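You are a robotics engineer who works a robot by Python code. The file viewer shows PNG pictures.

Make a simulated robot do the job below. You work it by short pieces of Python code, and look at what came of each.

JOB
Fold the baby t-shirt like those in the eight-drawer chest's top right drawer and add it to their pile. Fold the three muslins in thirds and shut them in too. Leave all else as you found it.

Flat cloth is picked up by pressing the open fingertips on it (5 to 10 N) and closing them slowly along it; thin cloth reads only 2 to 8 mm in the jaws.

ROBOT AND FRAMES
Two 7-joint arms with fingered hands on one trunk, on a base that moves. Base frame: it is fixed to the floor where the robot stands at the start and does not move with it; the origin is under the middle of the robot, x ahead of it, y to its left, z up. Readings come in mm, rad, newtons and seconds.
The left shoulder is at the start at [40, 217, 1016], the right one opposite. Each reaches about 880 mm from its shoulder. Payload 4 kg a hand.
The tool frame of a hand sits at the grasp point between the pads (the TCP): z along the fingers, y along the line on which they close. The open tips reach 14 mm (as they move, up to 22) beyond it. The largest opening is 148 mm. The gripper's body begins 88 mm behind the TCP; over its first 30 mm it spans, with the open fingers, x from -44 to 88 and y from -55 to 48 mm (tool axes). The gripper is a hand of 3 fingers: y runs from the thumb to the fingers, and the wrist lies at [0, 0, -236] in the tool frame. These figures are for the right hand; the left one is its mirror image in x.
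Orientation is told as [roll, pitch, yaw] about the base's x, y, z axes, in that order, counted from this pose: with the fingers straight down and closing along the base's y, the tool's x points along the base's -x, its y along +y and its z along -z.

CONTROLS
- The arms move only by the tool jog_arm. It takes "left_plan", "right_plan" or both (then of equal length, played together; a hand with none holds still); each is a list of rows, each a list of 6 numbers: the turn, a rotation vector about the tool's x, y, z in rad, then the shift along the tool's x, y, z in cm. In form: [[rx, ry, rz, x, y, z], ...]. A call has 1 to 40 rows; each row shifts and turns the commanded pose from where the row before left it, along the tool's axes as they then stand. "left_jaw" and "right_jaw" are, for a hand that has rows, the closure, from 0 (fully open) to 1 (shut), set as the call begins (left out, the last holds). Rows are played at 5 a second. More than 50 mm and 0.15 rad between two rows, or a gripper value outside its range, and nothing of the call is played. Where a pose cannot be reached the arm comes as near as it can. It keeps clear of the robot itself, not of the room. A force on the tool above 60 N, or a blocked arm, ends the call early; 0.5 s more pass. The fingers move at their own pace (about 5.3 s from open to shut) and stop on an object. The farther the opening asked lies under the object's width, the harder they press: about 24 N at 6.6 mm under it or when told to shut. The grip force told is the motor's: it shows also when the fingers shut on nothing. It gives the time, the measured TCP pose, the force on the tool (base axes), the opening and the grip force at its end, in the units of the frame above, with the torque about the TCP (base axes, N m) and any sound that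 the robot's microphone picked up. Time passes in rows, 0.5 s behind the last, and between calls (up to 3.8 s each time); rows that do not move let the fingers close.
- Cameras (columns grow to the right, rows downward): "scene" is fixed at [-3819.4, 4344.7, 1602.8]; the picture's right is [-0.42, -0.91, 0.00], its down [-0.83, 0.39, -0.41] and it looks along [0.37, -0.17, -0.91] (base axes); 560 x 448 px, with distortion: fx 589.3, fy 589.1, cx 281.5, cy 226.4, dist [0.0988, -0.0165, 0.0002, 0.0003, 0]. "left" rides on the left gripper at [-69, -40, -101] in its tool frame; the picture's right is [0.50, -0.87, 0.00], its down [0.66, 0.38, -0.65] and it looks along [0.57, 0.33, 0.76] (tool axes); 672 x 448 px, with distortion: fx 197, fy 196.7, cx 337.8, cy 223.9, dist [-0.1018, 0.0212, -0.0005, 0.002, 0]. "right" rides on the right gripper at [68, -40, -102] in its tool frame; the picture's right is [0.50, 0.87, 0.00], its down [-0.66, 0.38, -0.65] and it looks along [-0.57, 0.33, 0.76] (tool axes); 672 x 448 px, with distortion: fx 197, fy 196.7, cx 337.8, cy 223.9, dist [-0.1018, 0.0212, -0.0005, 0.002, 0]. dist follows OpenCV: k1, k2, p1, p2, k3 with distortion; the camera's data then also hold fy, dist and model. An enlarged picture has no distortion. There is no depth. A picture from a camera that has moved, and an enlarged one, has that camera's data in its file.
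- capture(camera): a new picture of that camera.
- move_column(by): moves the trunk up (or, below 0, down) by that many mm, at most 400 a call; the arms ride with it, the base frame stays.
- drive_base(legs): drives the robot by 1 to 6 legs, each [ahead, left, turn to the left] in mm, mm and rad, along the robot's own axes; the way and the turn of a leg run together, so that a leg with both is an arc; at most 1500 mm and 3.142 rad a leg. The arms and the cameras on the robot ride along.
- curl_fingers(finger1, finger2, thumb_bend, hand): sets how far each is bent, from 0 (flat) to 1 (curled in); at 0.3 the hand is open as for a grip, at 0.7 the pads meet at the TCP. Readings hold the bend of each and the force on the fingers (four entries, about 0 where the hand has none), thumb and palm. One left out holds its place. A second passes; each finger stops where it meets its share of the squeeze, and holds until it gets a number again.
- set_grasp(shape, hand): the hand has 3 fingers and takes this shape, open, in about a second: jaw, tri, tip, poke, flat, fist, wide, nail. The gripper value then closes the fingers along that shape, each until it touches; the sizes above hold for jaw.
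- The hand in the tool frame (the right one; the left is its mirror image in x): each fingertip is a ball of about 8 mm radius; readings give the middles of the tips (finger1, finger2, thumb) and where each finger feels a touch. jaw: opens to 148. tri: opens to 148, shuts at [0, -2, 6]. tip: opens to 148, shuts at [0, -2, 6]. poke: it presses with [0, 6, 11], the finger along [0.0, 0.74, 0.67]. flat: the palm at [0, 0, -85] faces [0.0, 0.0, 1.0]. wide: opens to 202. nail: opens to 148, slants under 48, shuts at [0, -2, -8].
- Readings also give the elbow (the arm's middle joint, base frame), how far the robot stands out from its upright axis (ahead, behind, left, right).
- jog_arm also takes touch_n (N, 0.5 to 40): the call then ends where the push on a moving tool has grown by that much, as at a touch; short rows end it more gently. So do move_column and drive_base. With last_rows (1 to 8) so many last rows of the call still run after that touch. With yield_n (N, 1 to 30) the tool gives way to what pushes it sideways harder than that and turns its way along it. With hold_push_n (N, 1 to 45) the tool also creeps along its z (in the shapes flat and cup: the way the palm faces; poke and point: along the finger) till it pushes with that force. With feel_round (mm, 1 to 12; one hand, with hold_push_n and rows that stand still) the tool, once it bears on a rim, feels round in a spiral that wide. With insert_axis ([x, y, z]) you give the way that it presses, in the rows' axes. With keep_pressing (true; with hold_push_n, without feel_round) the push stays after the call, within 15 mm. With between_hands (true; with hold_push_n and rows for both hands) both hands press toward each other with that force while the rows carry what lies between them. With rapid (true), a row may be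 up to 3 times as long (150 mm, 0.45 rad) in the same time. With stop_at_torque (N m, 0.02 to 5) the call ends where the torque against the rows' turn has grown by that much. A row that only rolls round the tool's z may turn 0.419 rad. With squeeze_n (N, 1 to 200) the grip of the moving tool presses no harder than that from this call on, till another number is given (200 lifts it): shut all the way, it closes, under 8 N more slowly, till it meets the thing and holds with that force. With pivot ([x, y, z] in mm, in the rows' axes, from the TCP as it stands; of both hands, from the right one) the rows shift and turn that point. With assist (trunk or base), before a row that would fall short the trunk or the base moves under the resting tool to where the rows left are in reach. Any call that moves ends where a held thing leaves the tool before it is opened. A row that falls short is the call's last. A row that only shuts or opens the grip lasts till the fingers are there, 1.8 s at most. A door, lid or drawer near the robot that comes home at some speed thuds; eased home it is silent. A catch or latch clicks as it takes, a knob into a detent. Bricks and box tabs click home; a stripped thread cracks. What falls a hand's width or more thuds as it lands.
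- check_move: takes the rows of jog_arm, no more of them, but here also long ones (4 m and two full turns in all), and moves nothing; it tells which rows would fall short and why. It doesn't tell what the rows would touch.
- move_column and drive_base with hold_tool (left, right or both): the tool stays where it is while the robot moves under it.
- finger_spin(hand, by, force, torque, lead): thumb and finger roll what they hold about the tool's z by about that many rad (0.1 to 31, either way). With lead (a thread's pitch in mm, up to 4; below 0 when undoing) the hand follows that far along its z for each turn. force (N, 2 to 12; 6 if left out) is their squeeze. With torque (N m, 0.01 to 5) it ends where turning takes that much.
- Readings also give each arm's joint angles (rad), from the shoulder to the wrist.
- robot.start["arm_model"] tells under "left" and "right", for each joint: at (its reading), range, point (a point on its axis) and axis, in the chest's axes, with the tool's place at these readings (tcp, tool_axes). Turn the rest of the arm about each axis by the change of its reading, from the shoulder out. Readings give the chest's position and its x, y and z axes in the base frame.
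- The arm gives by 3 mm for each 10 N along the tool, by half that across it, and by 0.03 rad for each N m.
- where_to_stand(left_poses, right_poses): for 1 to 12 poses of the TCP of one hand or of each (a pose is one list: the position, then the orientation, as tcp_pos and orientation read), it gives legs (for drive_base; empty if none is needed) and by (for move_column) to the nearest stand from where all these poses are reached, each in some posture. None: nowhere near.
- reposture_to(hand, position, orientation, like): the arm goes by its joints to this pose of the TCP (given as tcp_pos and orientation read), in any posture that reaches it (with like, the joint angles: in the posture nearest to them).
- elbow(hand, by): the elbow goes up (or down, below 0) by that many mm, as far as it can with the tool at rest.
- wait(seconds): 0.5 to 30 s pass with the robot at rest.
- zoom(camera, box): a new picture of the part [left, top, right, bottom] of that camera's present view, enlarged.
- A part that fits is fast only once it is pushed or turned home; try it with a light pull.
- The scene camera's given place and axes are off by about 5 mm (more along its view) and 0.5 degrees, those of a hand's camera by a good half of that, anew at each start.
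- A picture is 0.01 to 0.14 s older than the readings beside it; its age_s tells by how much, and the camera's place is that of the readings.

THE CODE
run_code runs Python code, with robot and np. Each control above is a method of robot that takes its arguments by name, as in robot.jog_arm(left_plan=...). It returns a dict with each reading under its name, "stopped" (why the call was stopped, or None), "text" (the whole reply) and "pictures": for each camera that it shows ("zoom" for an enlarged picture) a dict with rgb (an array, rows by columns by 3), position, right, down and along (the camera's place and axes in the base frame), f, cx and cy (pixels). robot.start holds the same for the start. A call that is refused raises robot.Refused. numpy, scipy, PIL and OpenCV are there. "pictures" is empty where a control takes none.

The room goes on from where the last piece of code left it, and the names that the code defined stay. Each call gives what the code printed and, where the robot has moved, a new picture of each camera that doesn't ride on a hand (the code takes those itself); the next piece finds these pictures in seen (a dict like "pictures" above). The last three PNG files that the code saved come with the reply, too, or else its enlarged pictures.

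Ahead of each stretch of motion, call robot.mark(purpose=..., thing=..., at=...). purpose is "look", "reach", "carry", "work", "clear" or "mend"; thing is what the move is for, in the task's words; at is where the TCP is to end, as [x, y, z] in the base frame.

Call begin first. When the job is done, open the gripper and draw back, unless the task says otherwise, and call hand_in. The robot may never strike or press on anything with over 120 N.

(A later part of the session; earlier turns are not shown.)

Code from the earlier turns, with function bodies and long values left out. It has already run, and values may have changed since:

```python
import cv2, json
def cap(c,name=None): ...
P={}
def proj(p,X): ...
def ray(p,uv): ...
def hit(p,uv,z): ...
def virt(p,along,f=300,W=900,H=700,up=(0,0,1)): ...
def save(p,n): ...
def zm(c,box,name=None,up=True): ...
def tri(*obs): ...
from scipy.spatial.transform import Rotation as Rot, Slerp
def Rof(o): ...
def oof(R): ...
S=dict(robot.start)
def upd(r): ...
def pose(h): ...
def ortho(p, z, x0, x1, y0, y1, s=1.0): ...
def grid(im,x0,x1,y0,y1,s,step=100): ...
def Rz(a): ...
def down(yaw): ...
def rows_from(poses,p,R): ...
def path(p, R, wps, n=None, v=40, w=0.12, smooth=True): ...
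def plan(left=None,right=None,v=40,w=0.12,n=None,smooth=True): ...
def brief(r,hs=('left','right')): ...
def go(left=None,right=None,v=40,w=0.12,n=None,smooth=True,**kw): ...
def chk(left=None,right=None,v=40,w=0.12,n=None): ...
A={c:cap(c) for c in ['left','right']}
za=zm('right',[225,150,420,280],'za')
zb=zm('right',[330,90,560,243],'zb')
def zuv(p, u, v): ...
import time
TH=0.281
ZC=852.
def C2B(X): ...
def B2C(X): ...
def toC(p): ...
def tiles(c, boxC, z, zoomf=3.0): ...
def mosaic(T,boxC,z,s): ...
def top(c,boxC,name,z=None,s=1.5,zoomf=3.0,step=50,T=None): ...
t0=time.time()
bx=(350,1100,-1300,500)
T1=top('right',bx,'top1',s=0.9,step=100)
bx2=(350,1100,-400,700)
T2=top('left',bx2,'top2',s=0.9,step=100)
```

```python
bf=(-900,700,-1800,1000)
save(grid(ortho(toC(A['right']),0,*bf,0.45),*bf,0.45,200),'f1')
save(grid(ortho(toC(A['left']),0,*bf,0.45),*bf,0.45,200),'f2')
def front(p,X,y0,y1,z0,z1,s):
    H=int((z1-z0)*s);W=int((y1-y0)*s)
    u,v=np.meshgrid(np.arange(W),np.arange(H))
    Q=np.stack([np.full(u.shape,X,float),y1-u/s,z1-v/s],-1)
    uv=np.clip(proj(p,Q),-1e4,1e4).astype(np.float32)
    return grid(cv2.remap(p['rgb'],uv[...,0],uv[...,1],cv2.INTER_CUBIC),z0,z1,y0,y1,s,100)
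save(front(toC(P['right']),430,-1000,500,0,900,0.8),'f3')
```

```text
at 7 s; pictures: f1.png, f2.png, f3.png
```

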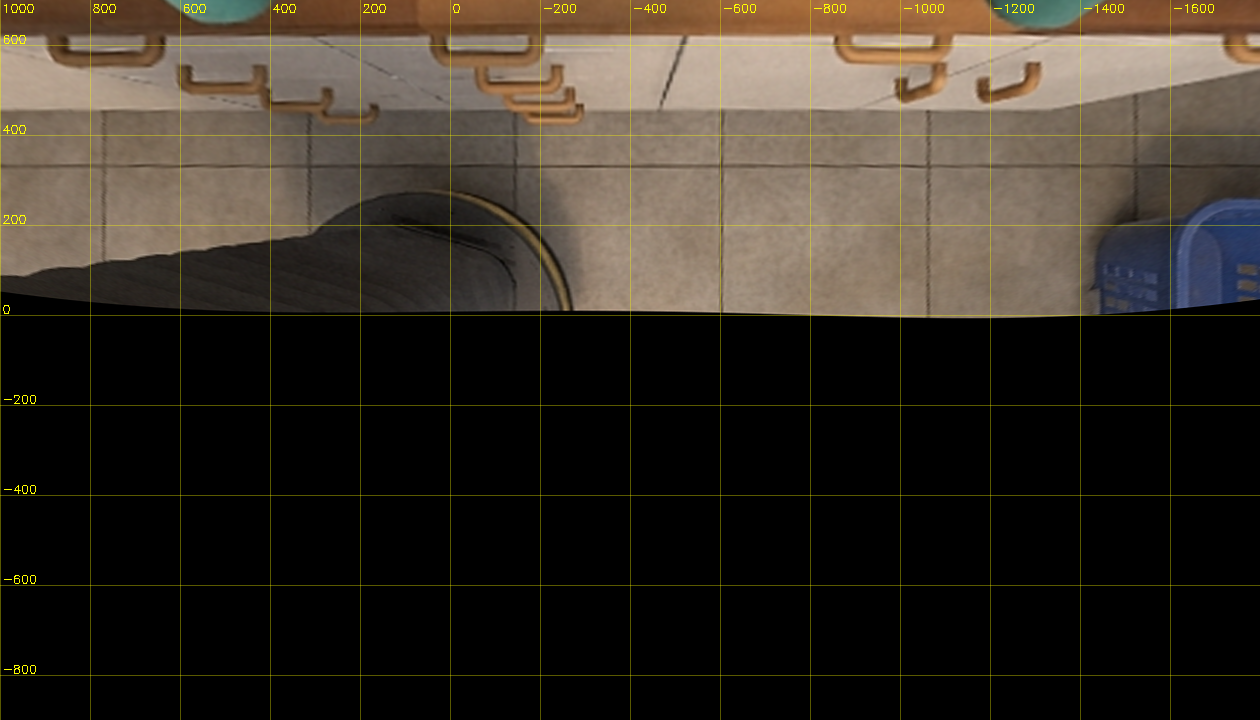

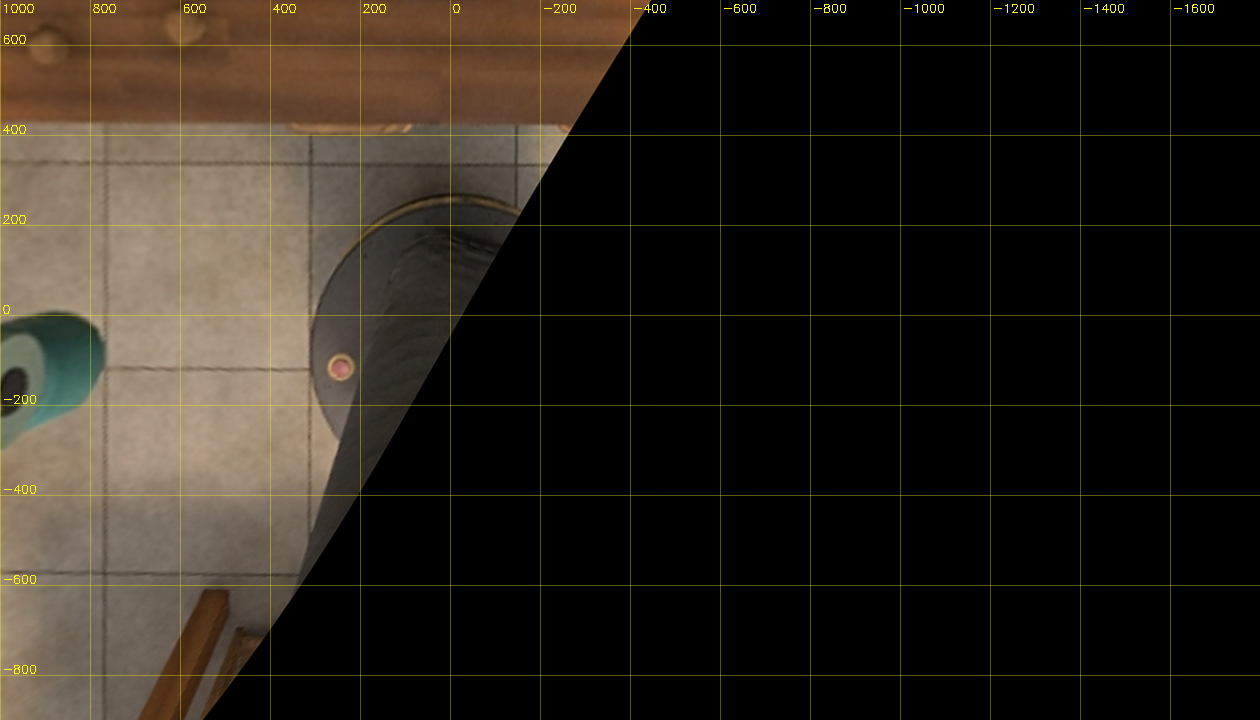

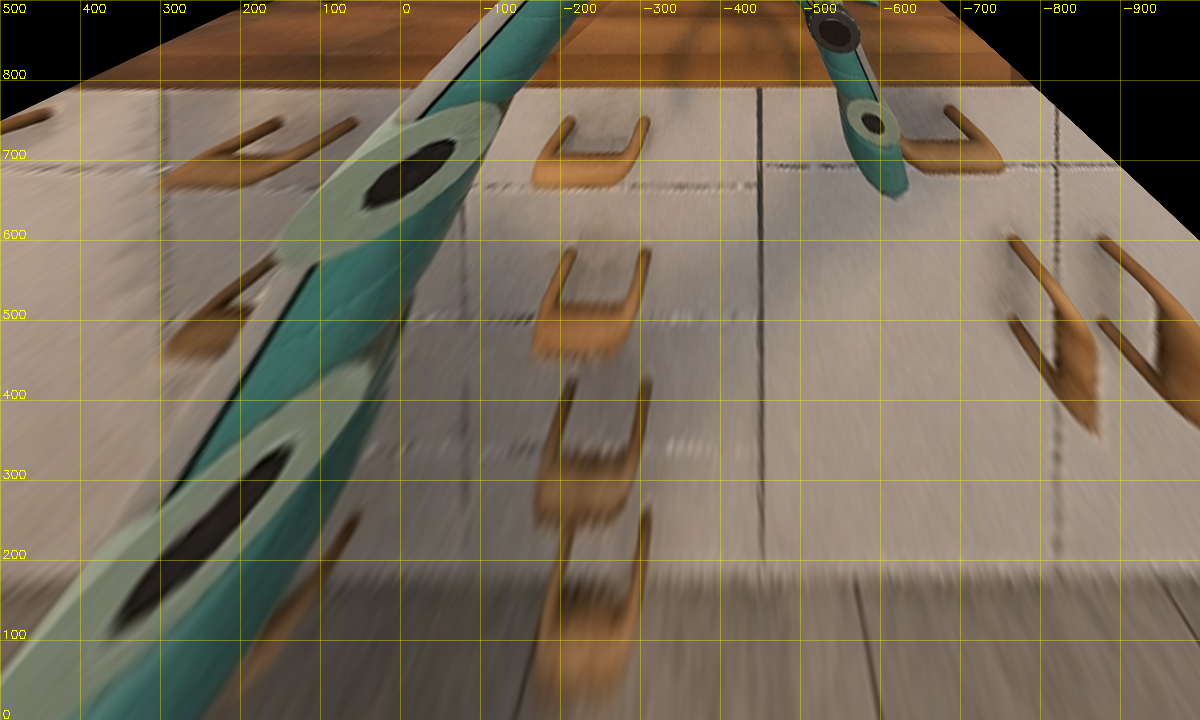

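```python
Pr=toC(P['right']);Ar=toC(A['right']);Al=toC(A['left']);zbC=toC(zb)
print('feet2',tri((Pr,(365,156)),(zbC,zuv(zb,583,340))),tri((Pr,(403,167)),(zbC,zuv(zb,511,343))))
def hitX(p,uv,X):
    d=ray(p,uv); return p['position']+d*(X-p['position'][0])/d[0]
for uv in [(113,388),(537,381)]: print('bracket foot',hitX(Ar,uv,1027))
zs=zm('right',[0,330,170,448],'zs'); zs2=zm('left',[0,330,170,448],'zs2')
save(cv2.resize(P['right']['rgb'][100:230,330:470],None,fx=6,fy=6,interpolation=cv2.INTER_CUBIC),'hcrop')
```

```text
feet2 (array([ 441.40750232, -297.50661384,  543.17637119]), [2.221215491883004, 2.2212154918829876]) (array([ 431.31100489, -205.98368235,  578.71419901]), [1.4504826859815891, 1.4504826859816964])
bracket foot [ 1027.         -1116.77787814  1277.03322733]
bracket foot [1027.          239.76387336 1260.46619118]
at 7 s; pictures: zs.png, zs2.png, hcrop.png
```

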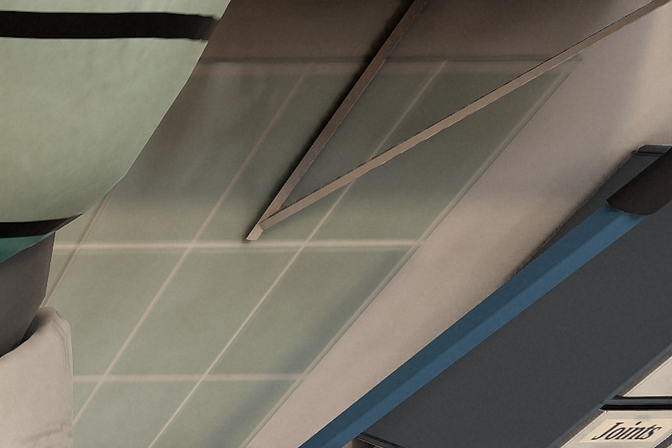

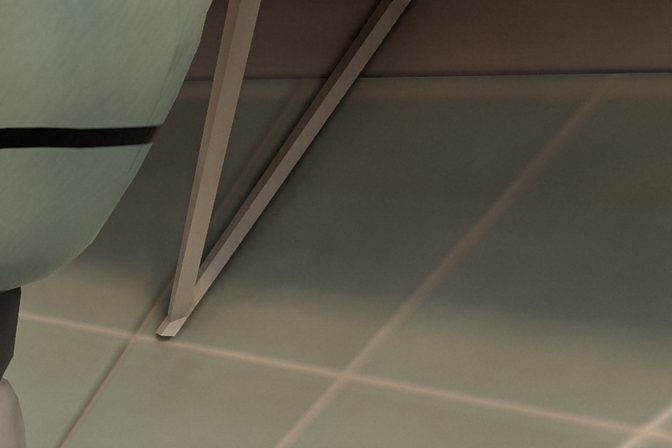

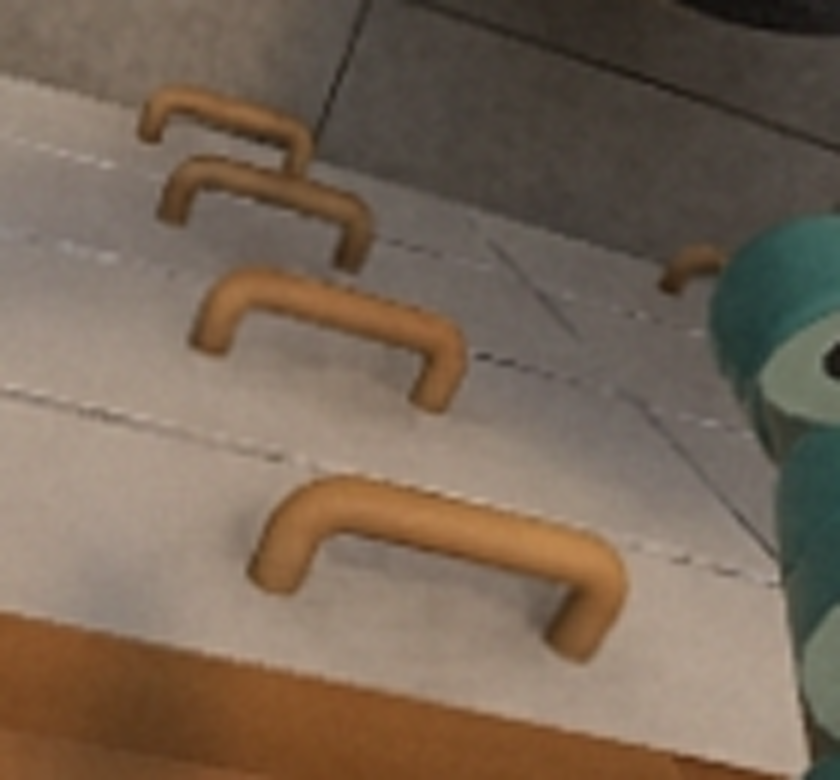

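```python
from scipy.optimize import least_squares
AM=robot.start['arm_model']
def fk(h,q,full=False):
    m=AM[h];R=np.eye(3);t=np.zeros(3);pts=[]
    for i in range(7):
        a=np.array(m['axis'][i],float);a/=np.linalg.norm(a);p=np.array(m['point'][i],float)
        pts.append(R@p+t)
        Ri=Rot.from_rotvec(a*(q[i]-m['at'][i])).as_matrix()
        t=t+R@(p-Ri@p);R=R@Ri
    P_=R@np.array(m['tcp'])+t; Rt=R@np.array(m['tool_axes']).T
    return (P_,Rt,pts) if full else (P_,Rt)
for h in ('left','right'):
    p,R=fk(h,S[h+'_joint angles']); Cx=np.array(S['chest axes']).T
    print(h,Cx@p+S['chest position'],S[h+'_tcp_pos'],oof(Cx@R))
def ik(h,p,R,q0):
    lo,hi=np.array(AM[h]['range']).T
    q0=np.clip(q0,lo+0.03,hi-0.03)
    def f(q):
        a,B=fk(h,q); return np.concatenate([(a-p),300*Rot.from_matrix(B.T@R).as_rotvec(),0.5*(q-q0)])
    s=least_squares(f,q0,bounds=(lo+0.02,hi-0.02))
    return s.x,np.linalg.norm(s.fun[:6])
def Ry(a): return Rot.from_euler('y',a).as_matrix()
def Rx(a): return Rot.from_euler('x',a).as_matrix()
for bX,bY,cz in [(130,-680,1115),(130,-680,1015),(130,-720,1115),(0,-680,1115)]:
  for tilt in (30,45):
    q=np.array(S['left_joint angles'])
    print('stand',bX,bY,cz,'tilt',tilt)
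    Rh=Ry(-np.radians(90-tilt))@down(-np.pi/2)
    seq=[(np.array([450,bY+230,cz-15.]),down(-np.pi/2)),(np.array([350,-300,900.]),Ry(-0.5)@down(-np.pi/2))]+[(np.array([X,-260,748.]),Rh) for X in (400,300,200,100,30)]
    for p,R in seq:
        q,e=ik('left',p-[bX,bY,cz],R,q); el=fk('left',q,True)[2]
        print('  ',p,np.round(q,2),round(e,1),np.round(el[3]),np.round(el[5]))
```

```text
left [ 393.85612414  231.34949747 1252.7281249 ] [398.8, 230.9, 1249.9] [ 0.00749563 -0.00266505 -1.30024595]
right [ 444.25462363 -278.51503407 1253.4102605 ] [449.2, -279.4, 1250.1] [ 0.00235531 -0.00126107 -0.24814431]
stand 130 -680 1115 tilt 30
   [ 450. -450. 1100.] [ 2.25  0.91 -1.61  2.18 -1.68  2.15 -2.57] 0.0 [228. 486. 158.] [320. 230. 221.]
   [ 350. -300.  900.] [ 0.22  2.33 -1.09  2.49 -2.02  0.11 -2.4 ] 76.1 [ -2. 500. 230.] [143. 470.  -6.]
   [ 400. -260.  748.] [ 2.01  2.49 -2.55  2.36 -2.65  0.46 -2.98] 37.2 [-208.  451. -143.] [  63.  441. -212.]
   [ 300. -260.  748.] [ 1.69  2.55 -2.55  2.32 -2.51  0.05 -2.98] 33.6 [-252.  436.  -59.] [ -22.  446. -217.]
   [ 200. -260.  748.] [ 1.39  2.55 -2.55  2.21 -2.61 -0.36 -2.68] 58.5 [-257.  436.   28.] [-102.  468. -202.]
   [ 100. -260.  748.] [ 1.21  2.55 -2.55  2.05 -2.66 -0.68 -2.47] 98.5 [-248.  436.   79.] [-168.  501. -181.]
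   [  30. -260.  748.] [ 1.16  2.55 -2.55  1.89 -2.71 -0.9  -2.31] 131.8 [-244.  436.   93.] [-208.  530. -168.]
stand 130 -680 1115 tilt 45
   [ 450. -450. 1100.] [ 2.25  0.91 -1.61  2.18 -1.68  2.15 -2.57] 0.0 [228. 486. 158.] [320. 230. 221.]
   [ 350. -300.  900.] [ 0.22  2.33 -1.09  2.49 -2.02  0.11 -2.4 ] 76.1 [ -2. 500. 230.] [143. 470.  -6.]
   [ 400. -260.  748.] [ 2.07  2.37 -2.55  2.43 -2.73  0.85 -2.98] 18.0 [-172.  483. -142.] [  99.  434. -186.]
   [ 300. -260.  748.] [ 1.75  2.55 -2.55  2.45 -2.76  0.5  -2.94] 0.5 [-248.  436.  -78.] [   3.  420. -200.]
   [ 200. -260.  748.] [ 1.39  2.55 -2.55  2.33 -2.84  0.   -2.63] 23.9 [-257.  436.   28.] [ -82.  444. -190.]
   [ 100. -260.  748.] [ 1.13  2.55 -2.55  2.2  -2.65 -0.36 -2.64] 61.6 [-241.  436.  101.] [-151.  471. -161.]
   [  30. -260.  748.] [ 1.06  2.55 -2.55  2.06 -2.77 -0.56 -2.42] 95.4 [-232.  436.  122.] [-190.  498. -147.]
stand 130 -680 1015 tilt 30
   [ 450. -450. 1000.] [ 2.25  0.91 -1.61  2.18 -1.68  2.15 -2.57] 0.0 [228. 486. 158.] [320. 230. 221.]
   [ 350. -300.  900.] [ 0.88  2.19 -0.69  2.49 -1.57  1.21 -2.98] 62.6 [-103.  525.  143.] [159. 431. 120.]
   [ 400. -260.  748.] [ 1.96  2.48 -2.38  2.49 -2.58  0.54 -2.98] 16.5 [-211.  457. -127.] [  66.  437. -160.]
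   [ 300. -260.  748.] [ 1.48  2.55 -2.32  2.49 -2.84  0.06 -2.5 ] 22.7 [-255.  440.    4.] [ -20.  442. -147.]
   [ 200. -260.  748.] [ 1.09  2.55 -2.55  2.34 -2.15 -0.69 -2.98] 18.8 [-236.  436.  114.] [-133.  442. -146.]
   [ 100. -260.  748.] [ 0.9   2.55 -2.55  2.18 -2.26 -0.95 -2.73] 63.9 [-210.  436.  162.] [-187.  474. -114.]
   [  30. -260.  748.] [ 0.87  2.55 -2.55  2.01 -2.36 -1.11 -2.51] 103.2 [-205.  436.  169.] [-224.  508. -100.]
stand 130 -680 1015 tilt 45
   [ 450. -450. 1000.] [ 2.25  0.91 -1.61  2.18 -1.68  2.15 -2.57] 0.0 [228. 486. 158.] [320. 230. 221.]
   [ 350. -300.  900.] [ 0.88  2.19 -0.69  2.49 -1.57  1.21 -2.98] 62.6 [-103.  525.  143.] [159. 431. 120.]
   [ 400. -260.  748.] [ 1.72  2.19 -2.16  2.49 -2.54  0.73 -2.78] 31.1 [-152.  529.  -45.] [ 109.  456. -112.]
   [ 300. -260.  748.] [ 1.34  2.47 -2.17  2.49 -2.28  0.21 -2.98] 36.1 [-233.  463.   44.] [  -6.  461. -118.]
   [ 200. -260.  748.] [ 0.95  2.55 -2.35  2.45 -2.18 -0.35 -2.98] 25.7 [-213.  440.  152.] [ -98.  450. -102.]
   [ 100. -260.  748.] [ 0.77  2.55 -2.55  2.32 -2.15 -0.71 -2.98] 29.8 [-187.  436.  192.] [-173.  445.  -86.]
   [  30. -260.  748.] [ 0.73  2.55 -2.55  2.16 -2.33 -0.85 -2.7 ] 69.6 [-179.  436.  202.] [-207.  478.  -73.]
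stand 130 -720 1115 tilt 30
   [ 450. -490. 1100.] [ 2.25  0.91 -1.61  2.18 -1.68  2.15 -2.57] 0.0 [228. 486. 158.] [320. 230. 221.]
   [ 350. -300.  900.] [ 1.01  2.2  -1.39  2.49 -1.89  0.78 -2.98] 46.7 [-124.  529.  107.] [125. 477.  -7.]
   [ 400. -260.  748.] [ 2.    2.45 -2.55  2.25 -2.57  0.33 -2.98] 20.6 [-199.  464. -135.] [  65.  468. -227.]
   [ 300. -260.  748.] [ 1.7   2.54 -2.55  2.22 -2.84 -0.06 -2.59] 15.0 [-251.  438.  -62.] [ -32.  467. -233.]
   [ 200. -260.  748.] [ 1.43  2.55 -2.55  2.1  -2.66 -0.45 -2.57] 38.3 [-258.  436.   14.] [-113.  491. -218.]
   [ 100. -260.  748.] [ 1.27  2.55 -2.55  1.92 -2.67 -0.78 -2.39] 78.4 [-252.  436.   61.] [-182.  525. -194.]
   [  30. -260.  748.] [ 1.24  2.55 -2.55  1.74 -2.71 -1.01 -2.22] 111.3 [-250.  436.   70.] [-226.  556. -182.]
stand 130 -720 1115 tilt 45
   [ 450. -490. 1100.] [ 2.25  0.91 -1.61  2.18 -1.68  2.15 -2.57] 0.0 [228. 486. 158.] [320. 230. 221.]
   [ 350. -300.  900.] [ 1.01  2.2  -1.39  2.49 -1.89  0.78 -2.98] 46.7 [-124.  529.  107.] [125. 477.  -7.]
   [ 400. -260.  748.] [ 2.05  2.33 -2.54  2.32 -2.67  0.73 -2.97] 0.0 [-166.  493. -132.] [ 103.  460. -200.]
   [ 300. -260.  748.] [ 1.68  2.47 -2.47  2.34 -2.57  0.36 -2.98] 0.0 [-235.  458.  -55.] [   3.  460. -200.]
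   [ 200. -260.  748.] [ 1.39  2.55 -2.55  2.25 -2.44 -0.11 -2.97] 1.4 [-257.  436.   27.] [ -96.  461. -199.]
   [ 100. -260.  748.] [ 1.18  2.55 -2.55  2.08 -2.69 -0.46 -2.54] 41.4 [-245.  436.   88.] [-166.  494. -174.]
   [  30. -260.  748.] [ 1.11  2.55 -2.55  1.94 -2.78 -0.66 -2.35] 75.3 [-239.  436.  106.] [-207.  522. -158.]
stand 0 -680 1115 tilt 30
   [ 450. -450. 1100.] [ 2.19  0.74 -1.78  1.72 -1.82  2.13 -2.9 ] 0.0 [274. 440. 166.] [450. 230. 221.]
   [ 350. -300.  900.] [ 1.87  1.62 -1.89  2.49 -2.4   1.49 -2.65] 12.3 [ 47. 583.  -6.] [248. 390.  -6.]
   [ 400. -260.  748.] [ 1.99  1.92 -2.55  2.2  -2.84  0.43 -2.34] 81.6 [-53. 566. -67.] [ 189.  482. -177.]
   [ 300. -260.  748.] [ 2.08  2.44 -2.55  2.35 -2.65  0.54 -2.98] 45.1 [-186.  464. -154.] [  87.  446. -206.]
   [ 200. -260.  748.] [ 1.79  2.55 -2.55  2.34 -2.57  0.19 -2.98] 30.4 [-244.  436.  -90.] [   3.  441. -219.]
   [ 100. -260.  748.] [ 1.47  2.55 -2.55  2.25 -2.62 -0.25 -2.73] 49.1 [-258.  436.    5.] [ -80.  461. -208.]
   [  30. -260.  748.] [ 1.3   2.55 -2.55  2.15 -2.62 -0.5  -2.6 ] 73.1 [-254.  436.   53.] [-130.  480. -194.]
stand 0 -680 1115 tilt 45
   [ 450. -450. 1100.] [ 2.19  0.74 -1.78  1.72 -1.82  2.13 -2.9 ] 0.0 [274. 440. 166.] [450. 230. 221.]
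   [ 350. -300.  900.] [ 1.87  1.62 -1.89  2.49 -2.4   1.49 -2.65] 12.3 [ 47. 583.  -6.] [248. 390.  -6.]
   [ 400. -260.  748.] [ 1.91  1.62 -2.55  2.18 -2.84  0.64 -2.17] 44.2 [ 41. 583. -24.] [ 246.  457. -166.]
   [ 300. -260.  748.] [ 1.95  2.11 -2.55  2.38 -2.84  0.73 -2.61] 29.2 [-116.  539.  -87.] [ 130.  445. -178.]
   [ 200. -260.  748.] [ 1.87  2.51 -2.55  2.45 -2.76  0.64 -2.98] 1.6 [-230.  446. -108.] [  33.  421. -199.]
   [ 100. -260.  748.] [ 1.48  2.55 -2.55  2.38 -2.84  0.14 -2.69] 14.2 [-258.  436.    2.] [ -59.  434. -193.]
   [  30. -260.  748.] [ 1.25  2.55 -2.55  2.3  -2.44 -0.16 -2.95] 36.3 [-251.  436.   68.] [-113.  450. -175.]
at 7 s; pictures: none, as the robot has not moved
```

```python
def fk_fast_setup(h):
    m=AM[h]; ax=np.array(m['axis'],float); ax/=np.linalg.norm(ax,axis=1)[:,None]
    K=np.array([[[0,-a[2],a[1]],[a[2],0,-a[0]],[-a[1],a[0],0]] for a in ax])
    return ax,np.array(m['point'],float),np.array(m['at']),K,K@K,np.array(m['tcp'],float),np.array(m['tool_axes'],float).T,np.array(m['range'])
FS={h:fk_fast_setup(h) for h in AM}
def fkj(h,q):
    ax,pt,at,K,K2,tcp,Rt,_=FS[h];R=np.eye(3);t=np.zeros(3);pts=np.zeros((7,3));axs=np.zeros((7,3))
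    for i in range(7):
        pts[i]=R@pt[i]+t;axs[i]=R@ax[i];d=q[i]-at[i]
        Ri=np.eye(3)+np.sin(d)*K[i]+(1-np.cos(d))*K2[i]
        t=t+R@(pt[i]-Ri@pt[i]);R=R@Ri
    p=R@tcp+t
    J=np.concatenate([np.cross(axs,p-pts).T,300*axs.T])
    return p,R@Rt,pts,J
def ik2(h,p,R,q0,it=60,mar=0.08):
    lo,hi=FS[h][7].T;lo=lo+mar;hi=hi-mar
    q=np.clip(np.array(q0,float),lo,hi)
    for i in range(it):
        a,B,pts,J=fkj(h,q);E=R@B.T
        e=np.concatenate([p-a,300*cv2.Rodrigues(E)[0].ravel()]);n=np.linalg.norm(e)
        if n<0.5: break
        e=e*min(1,80/n);w=np.ones(7)
        for k in range(3):
            Jw=J*w;dq=w*(Jw.T@np.linalg.solve(Jw@Jw.T+100*np.eye(6),e))
            bad=((q+dq<lo)|(q+dq>hi))&(w>0)&((q<=lo+1e-3)|(q>=hi-1e-3))
            if not bad.any(): break
            w[bad]=0
        q=np.clip(q+dq,lo,hi)
    return q,n,pts
def local(stand,p,R):
    bX,bY,hd,cz=stand;M=Rz(-hd)
    return M@(np.array(p,float)-[bX,bY,cz])-[8,0,-3],M@R
def track(h,stand,seq,q0):
    out=[];q=q0
    for p,R in seq:
        q,e,pts=ik2(h,*local(stand,p,R),q);out.append((q,e,pts))
    return out
def dense(p,R,wps): return path(np.array(p,float),R,[(np.array(a,float),b) for a,b in wps],v=40,w=0.15,smooth=False)
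ql=np.array(S['left_joint angles'])
t0=time.time()
for stand in [(130,-680,0,1115),(0,-700,0.5,1115),(0,-720,0.8,1115),(50,-750,0.8,1115),(50,-750,1.1,1115),(50,-750,1.1,1200),(-100,-700,0.5,1115)]:
  for tilt in (30,45):
   for yaw in (-np.pi/2,np.pi/2):
    Rh=Ry(-np.radians(90-tilt))@down(yaw)
    p0=np.array([stand[0],stand[1],stand[3]-15])+Rz(stand[2])@[400,230,0]
    R_0=down(-1.3+stand[2])
    wp=[([330,-260,950],down(0+stand[2]))] if yaw>0 else []
    s1=dense(p0,R_0,wp+[([330,-260,800],Rh)]);s2=dense([330,-260,800],Rh,[([400,-260,748],Rh),([30,-260,748],Rh)])
    o=track('left',stand,s1+s2,ql)
    print(stand,tilt,round(yaw,1),'err',round(max(e for _,e,_ in o[:len(s1)]),1),round(max(e for _,e,_ in o[len(s1):]),1),np.round(o[len(s1)+2][0],2),np.round(o[-1][0],2))
print(time.time()-t0)
```

```text
(130, -680, 0, 1115) 30 -1.6 err 111.3 168.9 [ 1.84  2.49 -2.49  2.38 -2.62  0.34 -2.92] [ 0.9   2.49 -2.49  2.21 -2.24 -0.59 -2.92]
(130, -680, 0, 1115) 30 1.6 err 29.7 160.4 [ 1.82  2.49 -2.49  2.41 -2.78  0.35  0.37] [ 1.11  2.49 -2.49  1.91 -2.78 -0.85  0.92]
(130, -680, 0, 1115) 45 -1.6 err 96.0 120.0 [ 1.81  2.32 -2.49  2.43 -2.78  0.63 -2.77] [ 0.98  2.49 -2.49  2.08 -2.78 -0.54 -2.36]
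(130, -680, 0, 1115) 45 1.6 err 35.1 120.0 [ 2.01  2.49 -2.49  2.43 -2.61  0.81 -0.01] [ 0.98  2.49 -2.49  2.08 -2.78 -0.54  0.78]
(0, -700, 0.5, 1115) 30 -1.6 err 9.3 59.3 [ 0.3   0.87 -0.69  1.95 -2.78  0.67 -2.92] [-1.07  0.96  0.17  2.14 -2.78 -0.08 -2.81]
(0, -700, 0.5, 1115) 30 1.6 err 0.5 0.2 [ 0.18  0.73 -0.47  1.98 -2.77  0.82 -0.03] [-1.06  0.56  0.61  2.2  -1.55  0.72 -1.36]
(0, -700, 0.5, 1115) 45 -1.6 err 0.3 59.6 [ 0.71  0.94 -1.11  1.99 -2.78  0.97 -2.78] [-1.07  1.09  0.27  2.37 -2.78  0.55 -2.92]
(0, -700, 0.5, 1115) 45 1.6 err 0.5 1.0 [ 0.71  0.94 -1.11  1.99 -2.78  0.97  0.36] [-1.07  0.67  0.65  2.36 -2.1   0.9  -0.81]
(0, -720, 0.8, 1115) 30 -1.6 err 0.3 0.2 [ 0.89  0.66 -1.37  1.7  -2.75  0.49 -2.69] [-0.54  1.41 -0.32  2.12 -2.76 -0.11 -2.6 ]
(0, -720, 0.8, 1115) 30 1.6 err 0.0 0.3 [ 0.68  0.6  -1.04  1.7  -2.59  0.65  0.01] [-0.48  1.43 -0.4   2.12 -2.46 -0.13  0.26]
(0, -720, 0.8, 1115) 45 -1.6 err 0.1 0.2 [ 1.24  0.61 -1.73  1.69 -2.54  0.66 -2.64] [ 1.05  1.52 -1.86  2.25 -2.63  0.26 -2.74]
(0, -720, 0.8, 1115) 45 1.6 err 0.0 0.1 [ 0.89  0.58 -1.19  1.69 -2.57  0.98  0.01] [ 0.33  1.52 -1.12  2.25 -2.49  0.29  0.23]
(50, -750, 0.8, 1115) 30 -1.6 err 0.1 0.5 [ 0.97  0.81 -1.53  1.75 -2.78  0.33 -2.5 ] [-0.49  1.61 -0.57  1.99 -2.2  -0.48 -2.9 ]
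(50, -750, 0.8, 1115) 30 1.6 err 0.0 0.2 [ 0.66  0.74 -1.04  1.75 -2.42  0.56 -0.06] [ 0.52  1.59 -1.54  1.99 -2.3  -0.45  0.31]
(50, -750, 0.8, 1115) 45 -1.6 err 0.1 5.7 [ 1.23  0.75 -1.73  1.76 -2.46  0.6  -2.73] [-0.39  1.69 -0.55  2.13 -2.32 -0.05 -2.89]
(50, -750, 0.8, 1115) 45 1.6 err 0.0 0.4 [ 0.87  0.72 -1.18  1.76 -2.47  0.91 -0.05] [ 0.41  1.63 -1.27  2.14 -1.27  0.1  -0.91]
(50, -750, 1.1, 1115) 30 -1.6 err 0.2 0.4 [ 1.19  0.41 -1.79  1.47 -2.31  0.17 -2.79] [ 1.49  1.17 -2.4   1.88 -2.41 -0.39 -2.63]
(50, -750, 1.1, 1115) 30 1.6 err 0.1 0.5 [ 0.78  0.36 -1.09  1.47 -2.18  0.69 -0.53] [ 0.26  1.18 -0.78  1.88 -1.21  0.58 -1.4 ]
(50, -750, 1.1, 1115) 45 -1.6 err 0.1 13.7 [ 1.43  0.3  -2.03  1.46 -2.03  0.34 -2.87] [ 1.67  1.12 -2.49  2.04 -2.25  0.05 -2.92]
(50, -750, 1.1, 1115) 45 1.6 err 0.0 0.1 [ 0.96  0.33 -1.22  1.46 -2.34  0.98 -0.37] [ 0.62  1.23 -1.1   2.   -1.77  0.69 -0.79]
(50, -750, 1.1, 1200) 30 -1.6 err 0.3 0.2 [ 1.08  0.31 -1.89  1.2  -2.45 -0.07 -2.57] [ 1.02  1.09 -2.01  1.64 -2.56 -0.46 -2.57]
(50, -750, 1.1, 1200) 30 1.6 err 0.2 0.5 [ 0.69  0.28 -1.08  1.21 -1.9   0.55 -0.89] [ 0.15  0.99 -0.71  1.64 -1.21  0.68 -1.67]
(50, -750, 1.1, 1200) 45 -1.6 err 0.1 0.5 [ 1.31  0.2  -2.17  1.24 -1.9   0.12 -2.91] [ 1.41  1.01 -2.42  1.8  -2.24 -0.15 -2.89]
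(50, -750, 1.1, 1200) 45 1.6 err 0.1 0.1 [ 0.83  0.26 -1.21  1.24 -2.26  0.81 -0.53] [ 0.49  1.1  -1.11  1.8  -1.69  0.58 -0.98]
(-100, -700, 0.5, 1115) 30 -1.6 err 25.3 8.8 [ 0.59  0.68 -0.88  1.68 -2.78  0.69 -2.92] [-0.93  1.06  0.16  2.27 -2.75  0.2  -2.84]
(-100, -700, 0.5, 1115) 30 1.6 err 2.1 0.9 [ 0.43  0.53 -0.55  1.7  -2.77  0.86 -0.15] [-0.92  1.03  0.18  2.27 -2.58  0.22  0.1 ]
(-100, -700, 0.5, 1115) 45 -1.6 err 0.0 1.9 [ 1.25  0.74 -1.74  1.67 -2.69  0.7  -2.4 ] [-0.88  1.23  0.17  2.39 -2.78  0.62 -2.83]
(-100, -700, 0.5, 1115) 45 1.6 err 0.0 0.8 [ 0.89  0.71 -1.18  1.67 -2.68  0.96  0.26] [-0.88  1.23  0.17  2.39 -2.78  0.62  0.31]
1.7678804397583008
at 7 s; pictures: none, as the robot has not moved
```

```python
def pc(h):
    p,R=pose(h); return B2C(p),Rz(-TH)@R
def WB(wps): return None if wps is None else [(C2B(p),Rz(TH)@R) for p,R in wps]
def briefC(r,hs):
    b=r['robot x, y, heading'];bc=B2C([b[0],b[1],0])
    print('t',r['t'],'STOP:' if r['stopped'] else '',r['stopped'] or '','baseC',np.round(bc[:2]),round(b[2]-TH,3),'cz',r['chest position'][2])
    for h in hs:
        p,R=pc(h)
        print(' ',h,np.round(p,1),np.round(oof(R),3),'F',np.round(B2C(r[h+'_force']),1),'gap',r[h+'_finger_gap'],'grip',r[h+'_grip_force'],'ff',r[h+'_finger forces'],'q',np.round(r[h+'_joint angles'],2),'el',np.round(B2C(r[h+'_elbow'])))
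    known=set(robot.start.keys())
    for l in r['text'].split('\n'):
        if l.split(':')[0] not in known and 'joints allow' not in l: print('  >>',l)
def goC(left=None,right=None,v=40,w=0.12,n=None,smooth=True,hold=0,**kw):
    pl=plan(WB(left),WB(right),v,w,n,smooth)
    for k in pl: pl[k]=pl[k]+[[0.]*6]*hold
    r=upd(robot.jog_arm(**pl,**kw)); briefC(r,[h for h,x in (('left',left),('right',right)) if x is not None]); return r
def chkC(left=None,right=None,v=40,w=0.12,n=None):
    r=robot.check_move(**plan(WB(left),WB(right),v,w,n)); print('\n'.join(l for l in r['text'].split('\n') if 'fingertips' not in l)); return r
def mark(purpose,thing,atC): robot.mark(purpose=purpose,thing=thing,at=[float(v) for v in C2B(atC)])
print(pc('right')[0],pc('left')[0])
mark('look','the floor on the way to the chest',[330,-420,1250])
goC(right=[([330,-420,1250],down(-1.45))],w=0.14)
B=toC(cap('right'))
save(virt(B,B['along'],f=260,W=1000,H=700),'right')
save(grid(ortho(B,0,*bf,0.45),*bf,0.45,200),'f1')
T3=top('right',(350,1100,-1350,-300),'top3',s=1.1,step=100)
```

```text
[ 354.09949965 -393.01214275 1250.1       ] [ 447.19090156  111.24993286 1249.9       ]
t 9.6   baseC [ 0. -3.] -0.279 cz 1265.3
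  right [ 329.7 -420.2 1250.7] [ 0.005 -0.005 -1.45 ] F [0.5 0.7 0.8] gap 147.8 grip 0.0 ff [0.0, 0.0, 0.0, 0.0, 0.0, 0.1] q [ 2.02  0.95 -1.47  1.78 -2.24  2.56  2.63] el [ 105. -546. 1373.]
at 10 s; pictures: scene, right.png, f1.png, top3.png
```

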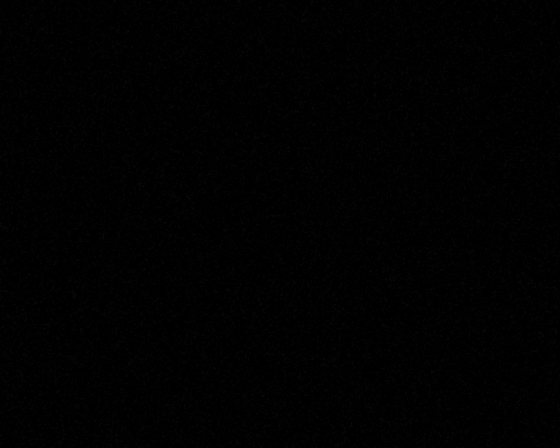

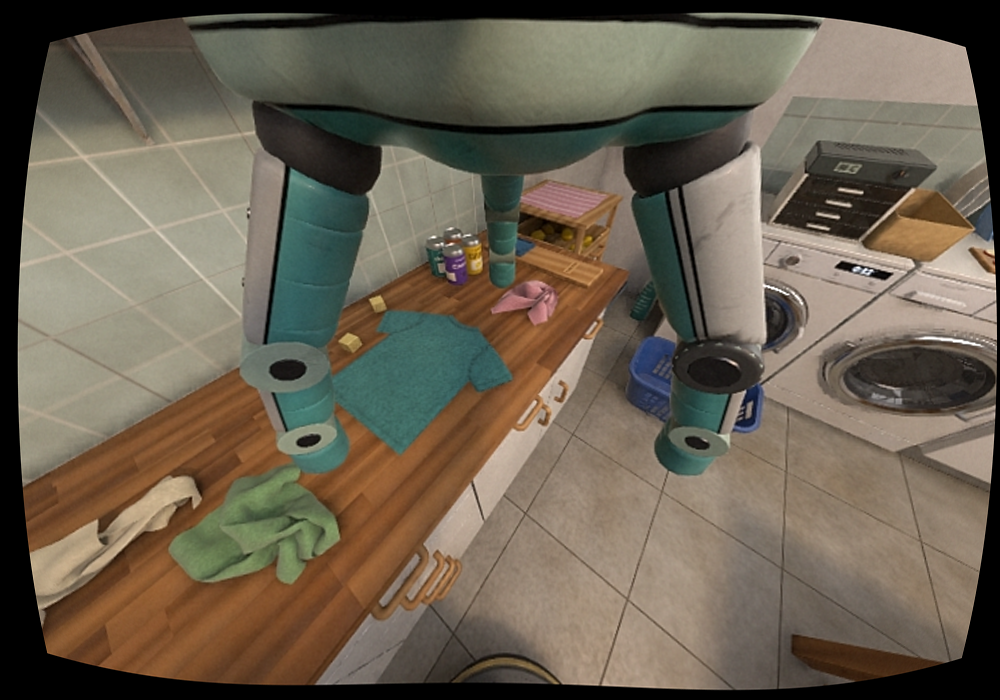

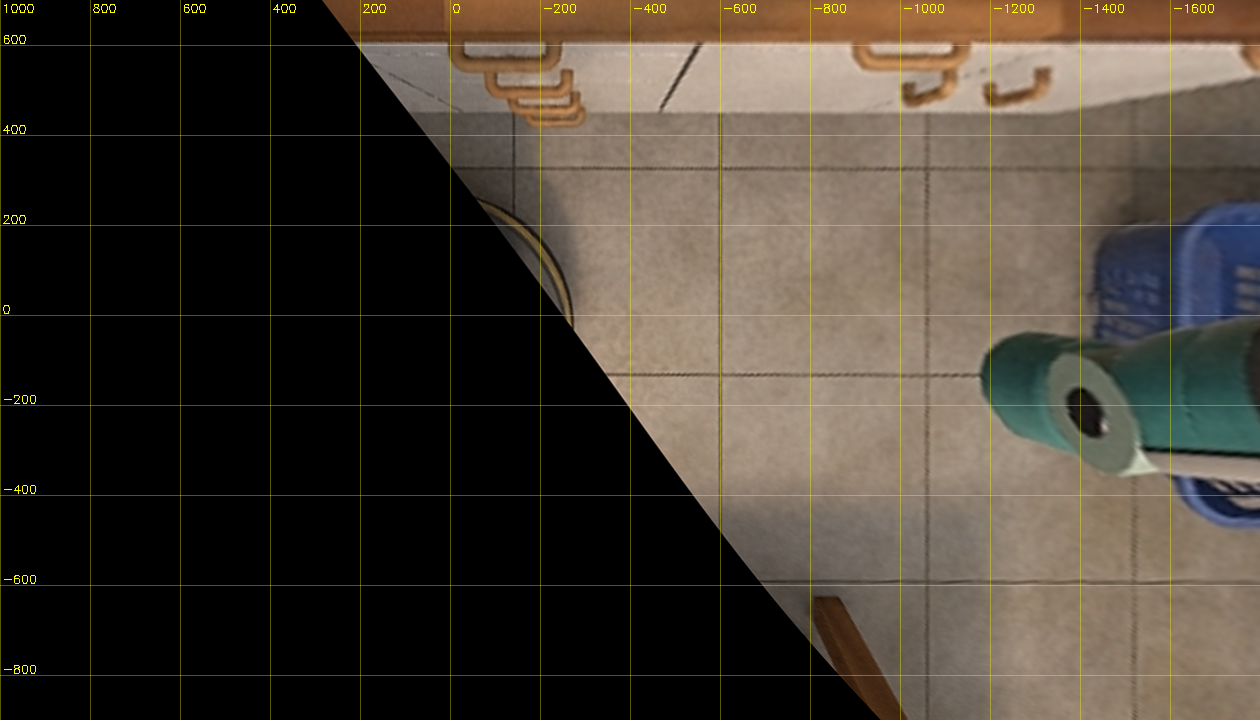

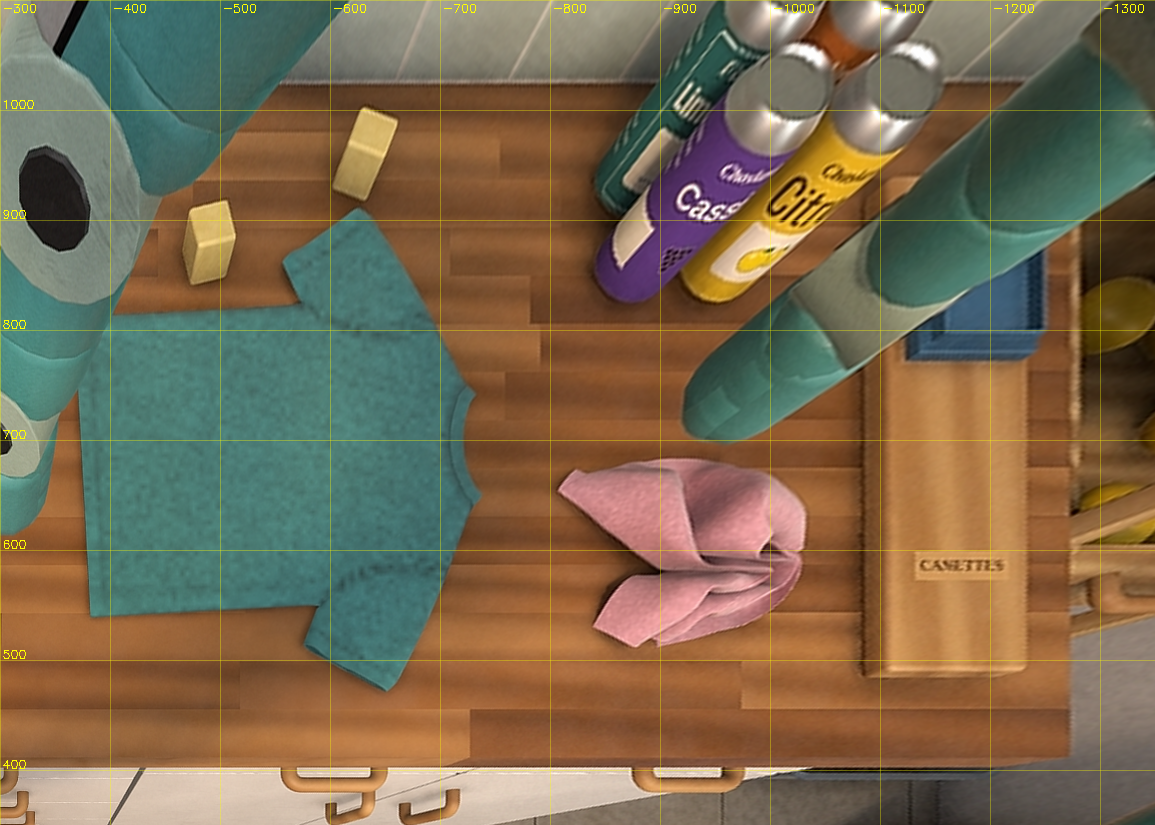

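```python
for stand in [(30,-740,0.85,1265),(30,-740,0.85,1150),(60,-740,0.9,1150),(60,-740,0.9,1100),(100,-740,1.0,1150)]:
  for tilt in (20,30):
    Rh=Ry(-np.radians(90-tilt))@down(np.pi/2)
    p0=np.array([stand[0],stand[1],stand[3]-15])+Rz(stand[2])@[400,230,0]
    R_0=down(-1.3+stand[2])
    s1=dense(p0,R_0,[([310,-260,790],Rh)]);s2=dense([310,-260,790],Rh,[([400,-260,748],Rh),([10,-260,748],Rh)])
    o=track('left',stand,s1+s2,ql)
    print(stand,tilt,np.round(p0),'err',round(max(e for _,e,_ in o[:len(s1)]),1),round(max(e for _,e,_ in o[len(s1):]),1),np.round(o[len(s1)+2][0],2),np.round(o[-1][0],2),np.round(o[len(s1)+2][2][3]),np.round(o[-1][2][3]))
```

```text
(30, -740, 0.85, 1265) 20 [ 121. -288. 1250.] err 0.3 0.1 [ 0.45  0.31 -0.77  1.   -1.14  0.44 -1.81] [-0.33  0.81 -0.23  1.36 -0.86  0.92 -2.37] [ 209.  307. -309.] [ -19.  476. -253.]
(30, -740, 0.85, 1265) 30 [ 121. -288. 1250.] err 0.0 0.5 [ 0.89  0.45 -1.75  1.14 -1.7  -0.16 -0.21] [ 0.68  1.18 -1.97  1.53 -2.   -0.74  0.15] [ 298.  350. -217.] [ 130.  545. -134.]
(30, -740, 0.85, 1150) 20 [ 121. -288. 1135.] err 0.3 0.1 [ 0.68  0.59 -1.19  1.49 -2.19  0.15 -0.16] [ 0.45  1.41 -1.56  1.79 -2.21 -0.74  0.3 ] [ 245.  398. -239.] [ 73. 573. -77.]
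(30, -740, 0.85, 1150) 30 [ 121. -288. 1135.] err 0.1 0.3 [ 0.76  0.59 -1.21  1.56 -2.42  0.44 -0.01] [ 0.55  1.47 -1.59  1.92 -2.33 -0.43  0.29] [ 263.  398. -222.] [ 69. 578. -55.]
(60, -740, 0.9, 1150) 20 [ 128. -284. 1135.] err 0.2 0.2 [ 0.7   0.62 -1.25  1.52 -2.08  0.12 -0.24] [ 0.68  1.41 -1.82  1.75 -2.24 -0.82  0.38] [ 246.  405. -233.] [ 85. 573. -71.]
(60, -740, 0.9, 1150) 30 [ 128. -284. 1135.] err 0.1 0.5 [ 0.76  0.61 -1.24  1.59 -2.37  0.43 -0.06] [ 0.97  1.47 -2.03  1.88 -2.38 -0.51  0.37] [ 260.  404. -221.] [ 81. 578. -47.]
(60, -740, 0.9, 1100) 20 [ 128. -284. 1085.] err 0.3 0.3 [ 0.72  0.66 -1.17  1.67 -2.34  0.29 -0.03] [ 0.68  1.53 -1.71  1.89 -2.35 -0.72  0.46] [ 246.  418. -222.] [ 60. 581. -36.]
(60, -740, 0.9, 1100) 30 [ 128. -284. 1085.] err 0.1 0.5 [ 0.84  0.66 -1.25  1.72 -2.45  0.53  0.05] [ 1.47  1.59 -2.39  2.   -2.73 -0.41  0.7 ] [ 270.  418. -196.] [ 45. 583. -22.]
(100, -740, 1.0, 1150) 20 [ 123. -279. 1135.] err 0.4 0.5 [ 0.8   0.62 -1.42  1.53 -1.56  0.05 -0.67] [-0.42  1.1  -0.17  1.67 -0.76  0.87 -2.2 ] [ 265.  404. -215.] [  -6.  540. -166.]
(100, -740, 1.0, 1150) 30 [ 123. -279. 1135.] err 0.1 0.3 [ 0.78  0.6  -1.28  1.61 -2.23  0.42 -0.21] [ 1.39  1.38 -2.48  1.8  -2.41 -0.62  0.47] [ 266.  399. -219.] [116. 572. -38.]
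at 10 s; pictures: none, as the robot has not moved
```

```python
def baseC():
    b=S['robot x, y, heading'];c=B2C([b[0],b[1],0]);return np.array([c[0],c[1],b[2]-TH])
def leg(a,b):
    d=(Rz(-a[2])@[b[0]-a[0],b[1]-a[1],0])[:2];t=b[2]-a[2]
    if abs(t)<1e-6: V=np.eye(2)
    else: V=np.array([[np.sin(t),-(1-np.cos(t))],[1-np.cos(t),np.sin(t)]])/t
    u=np.linalg.solve(V,d);return [float(u[0]),float(u[1]),float(t)]
def drive(*targets,**kw):
    a=baseC();legs=[]
    for b in targets: legs.append(leg(a,b));a=np.array(b,float)
    print(np.round(legs,2))
    r=upd(robot.drive_base(legs=legs,**kw));briefC(r,['left','right']);return r
mark('reach',"the chest's top right drawer",[310,-260,795])
drive((60,-740,0.9))
r=upd(robot.move_column(by=-115));briefC(r,['left','right'])
Rh=Ry(-np.radians(62))@down(np.pi/2)
chkC(left=[([310,-260,795],Rh),([400,-260,748],Rh),([10,-260,748],Rh)],v=100,w=0.3)
```

```text
[[-178.47 -763.08    1.18]]
t 14.1   baseC [  57. -735.] 0.898 cz 1265.3
  left [ 126.7 -281.1 1250.2] [ 0.003 -0.002 -0.4  ] F [ 0.1 -0.2 -0.1] gap 147.8 grip 0.1 ff [0.0, 0.1, 0.0, 0.0, 0.0, 0.0] q [ 2.22  0.83 -1.7   1.95 -1.79  2.16 -2.49] el [-146. -247. 1426.]
  right [ 572.7 -592.  1251. ] [ 0.005 -0.007 -0.269] F [-1.6 -0.6  0.8] gap 147.8 grip 0.1 ff [0.1, 0.0, 0.0, 0.1, 0.0, 0.1] q [ 2.02  0.95 -1.47  1.78 -2.23  2.56  2.62] el [ 604. -850. 1373.]
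  >> cut short: leg 1
t 16.1   baseC [  57. -735.] 0.898 cz 1149.7
  left [ 127.7 -282.2 1135.6] [ 0.003  0.    -0.401] F [ 0.2 -0.1 -0.3] gap 147.8 grip 0.0 ff [0.1, 0.0, 0.0, 0.0, 0.0, 0.0] q [ 2.22  0.83 -1.7   1.95 -1.79  2.16 -2.49] el [-145. -247. 1311.]
  right [ 572.9 -593.4 1135.9] [ 0.005 -0.005 -0.269] F [-0.7 -0.3  0.7] gap 147.8 grip 0.0 ff [0.0, 0.0, 0.0, 0.1, 0.0, 0.0] q [ 2.03  0.95 -1.47  1.78 -2.23  2.56  2.62] el [ 604. -850. 1258.]
every row is in reach
at 16 s; pictures: scene
```

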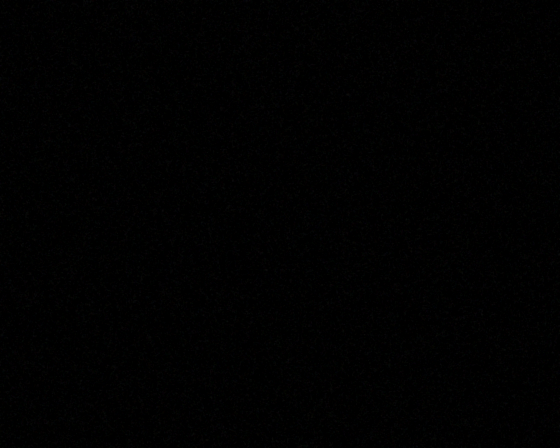

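```python
goC(left=[([310,-260,795],Rh)],v=45,w=0.14,left_jaw=0.7)
print(S['left_fingertips'],S['left_bend'])
B2=toC(cap('left'))
save(virt(B2,B2['along'],f=260,W=1000,H=700),'left')
print(proj(B2,[[398,-260,748],[432,-213,748],[432,-308,748]]))
save(B2,'raw')
T4=top('right',(400,1050,-1050,-200),'top4',s=1.3,step=50)
```

```text
t 20.2   baseC [  57. -735.] 0.898 cz 1149.0
  left [ 309.5 -259.8  794.1] [-1.089  0.     1.569] F [ 0.5 -1.2  0.4] gap 43.8 grip 0.1 ff [0.0, 0.0, 0.1, 0.0, 0.0, 0.1] q [ 0.66  0.84 -1.12  1.87 -2.37  0.45 -0.04] el [-177. -279.  949.]
[[-26.0, 14.7, 5.7], [25.7, 15.4, 6.4], [-0.1, -29.4, 5.6]] [0.58, 0.58, 0.58]
[[337.86024789 156.22554796]
 [328.40253726 100.46500521]
 [367.32583172 172.74836916]]
at 20 s; pictures: scene, left.png, raw.png, top4.png
```

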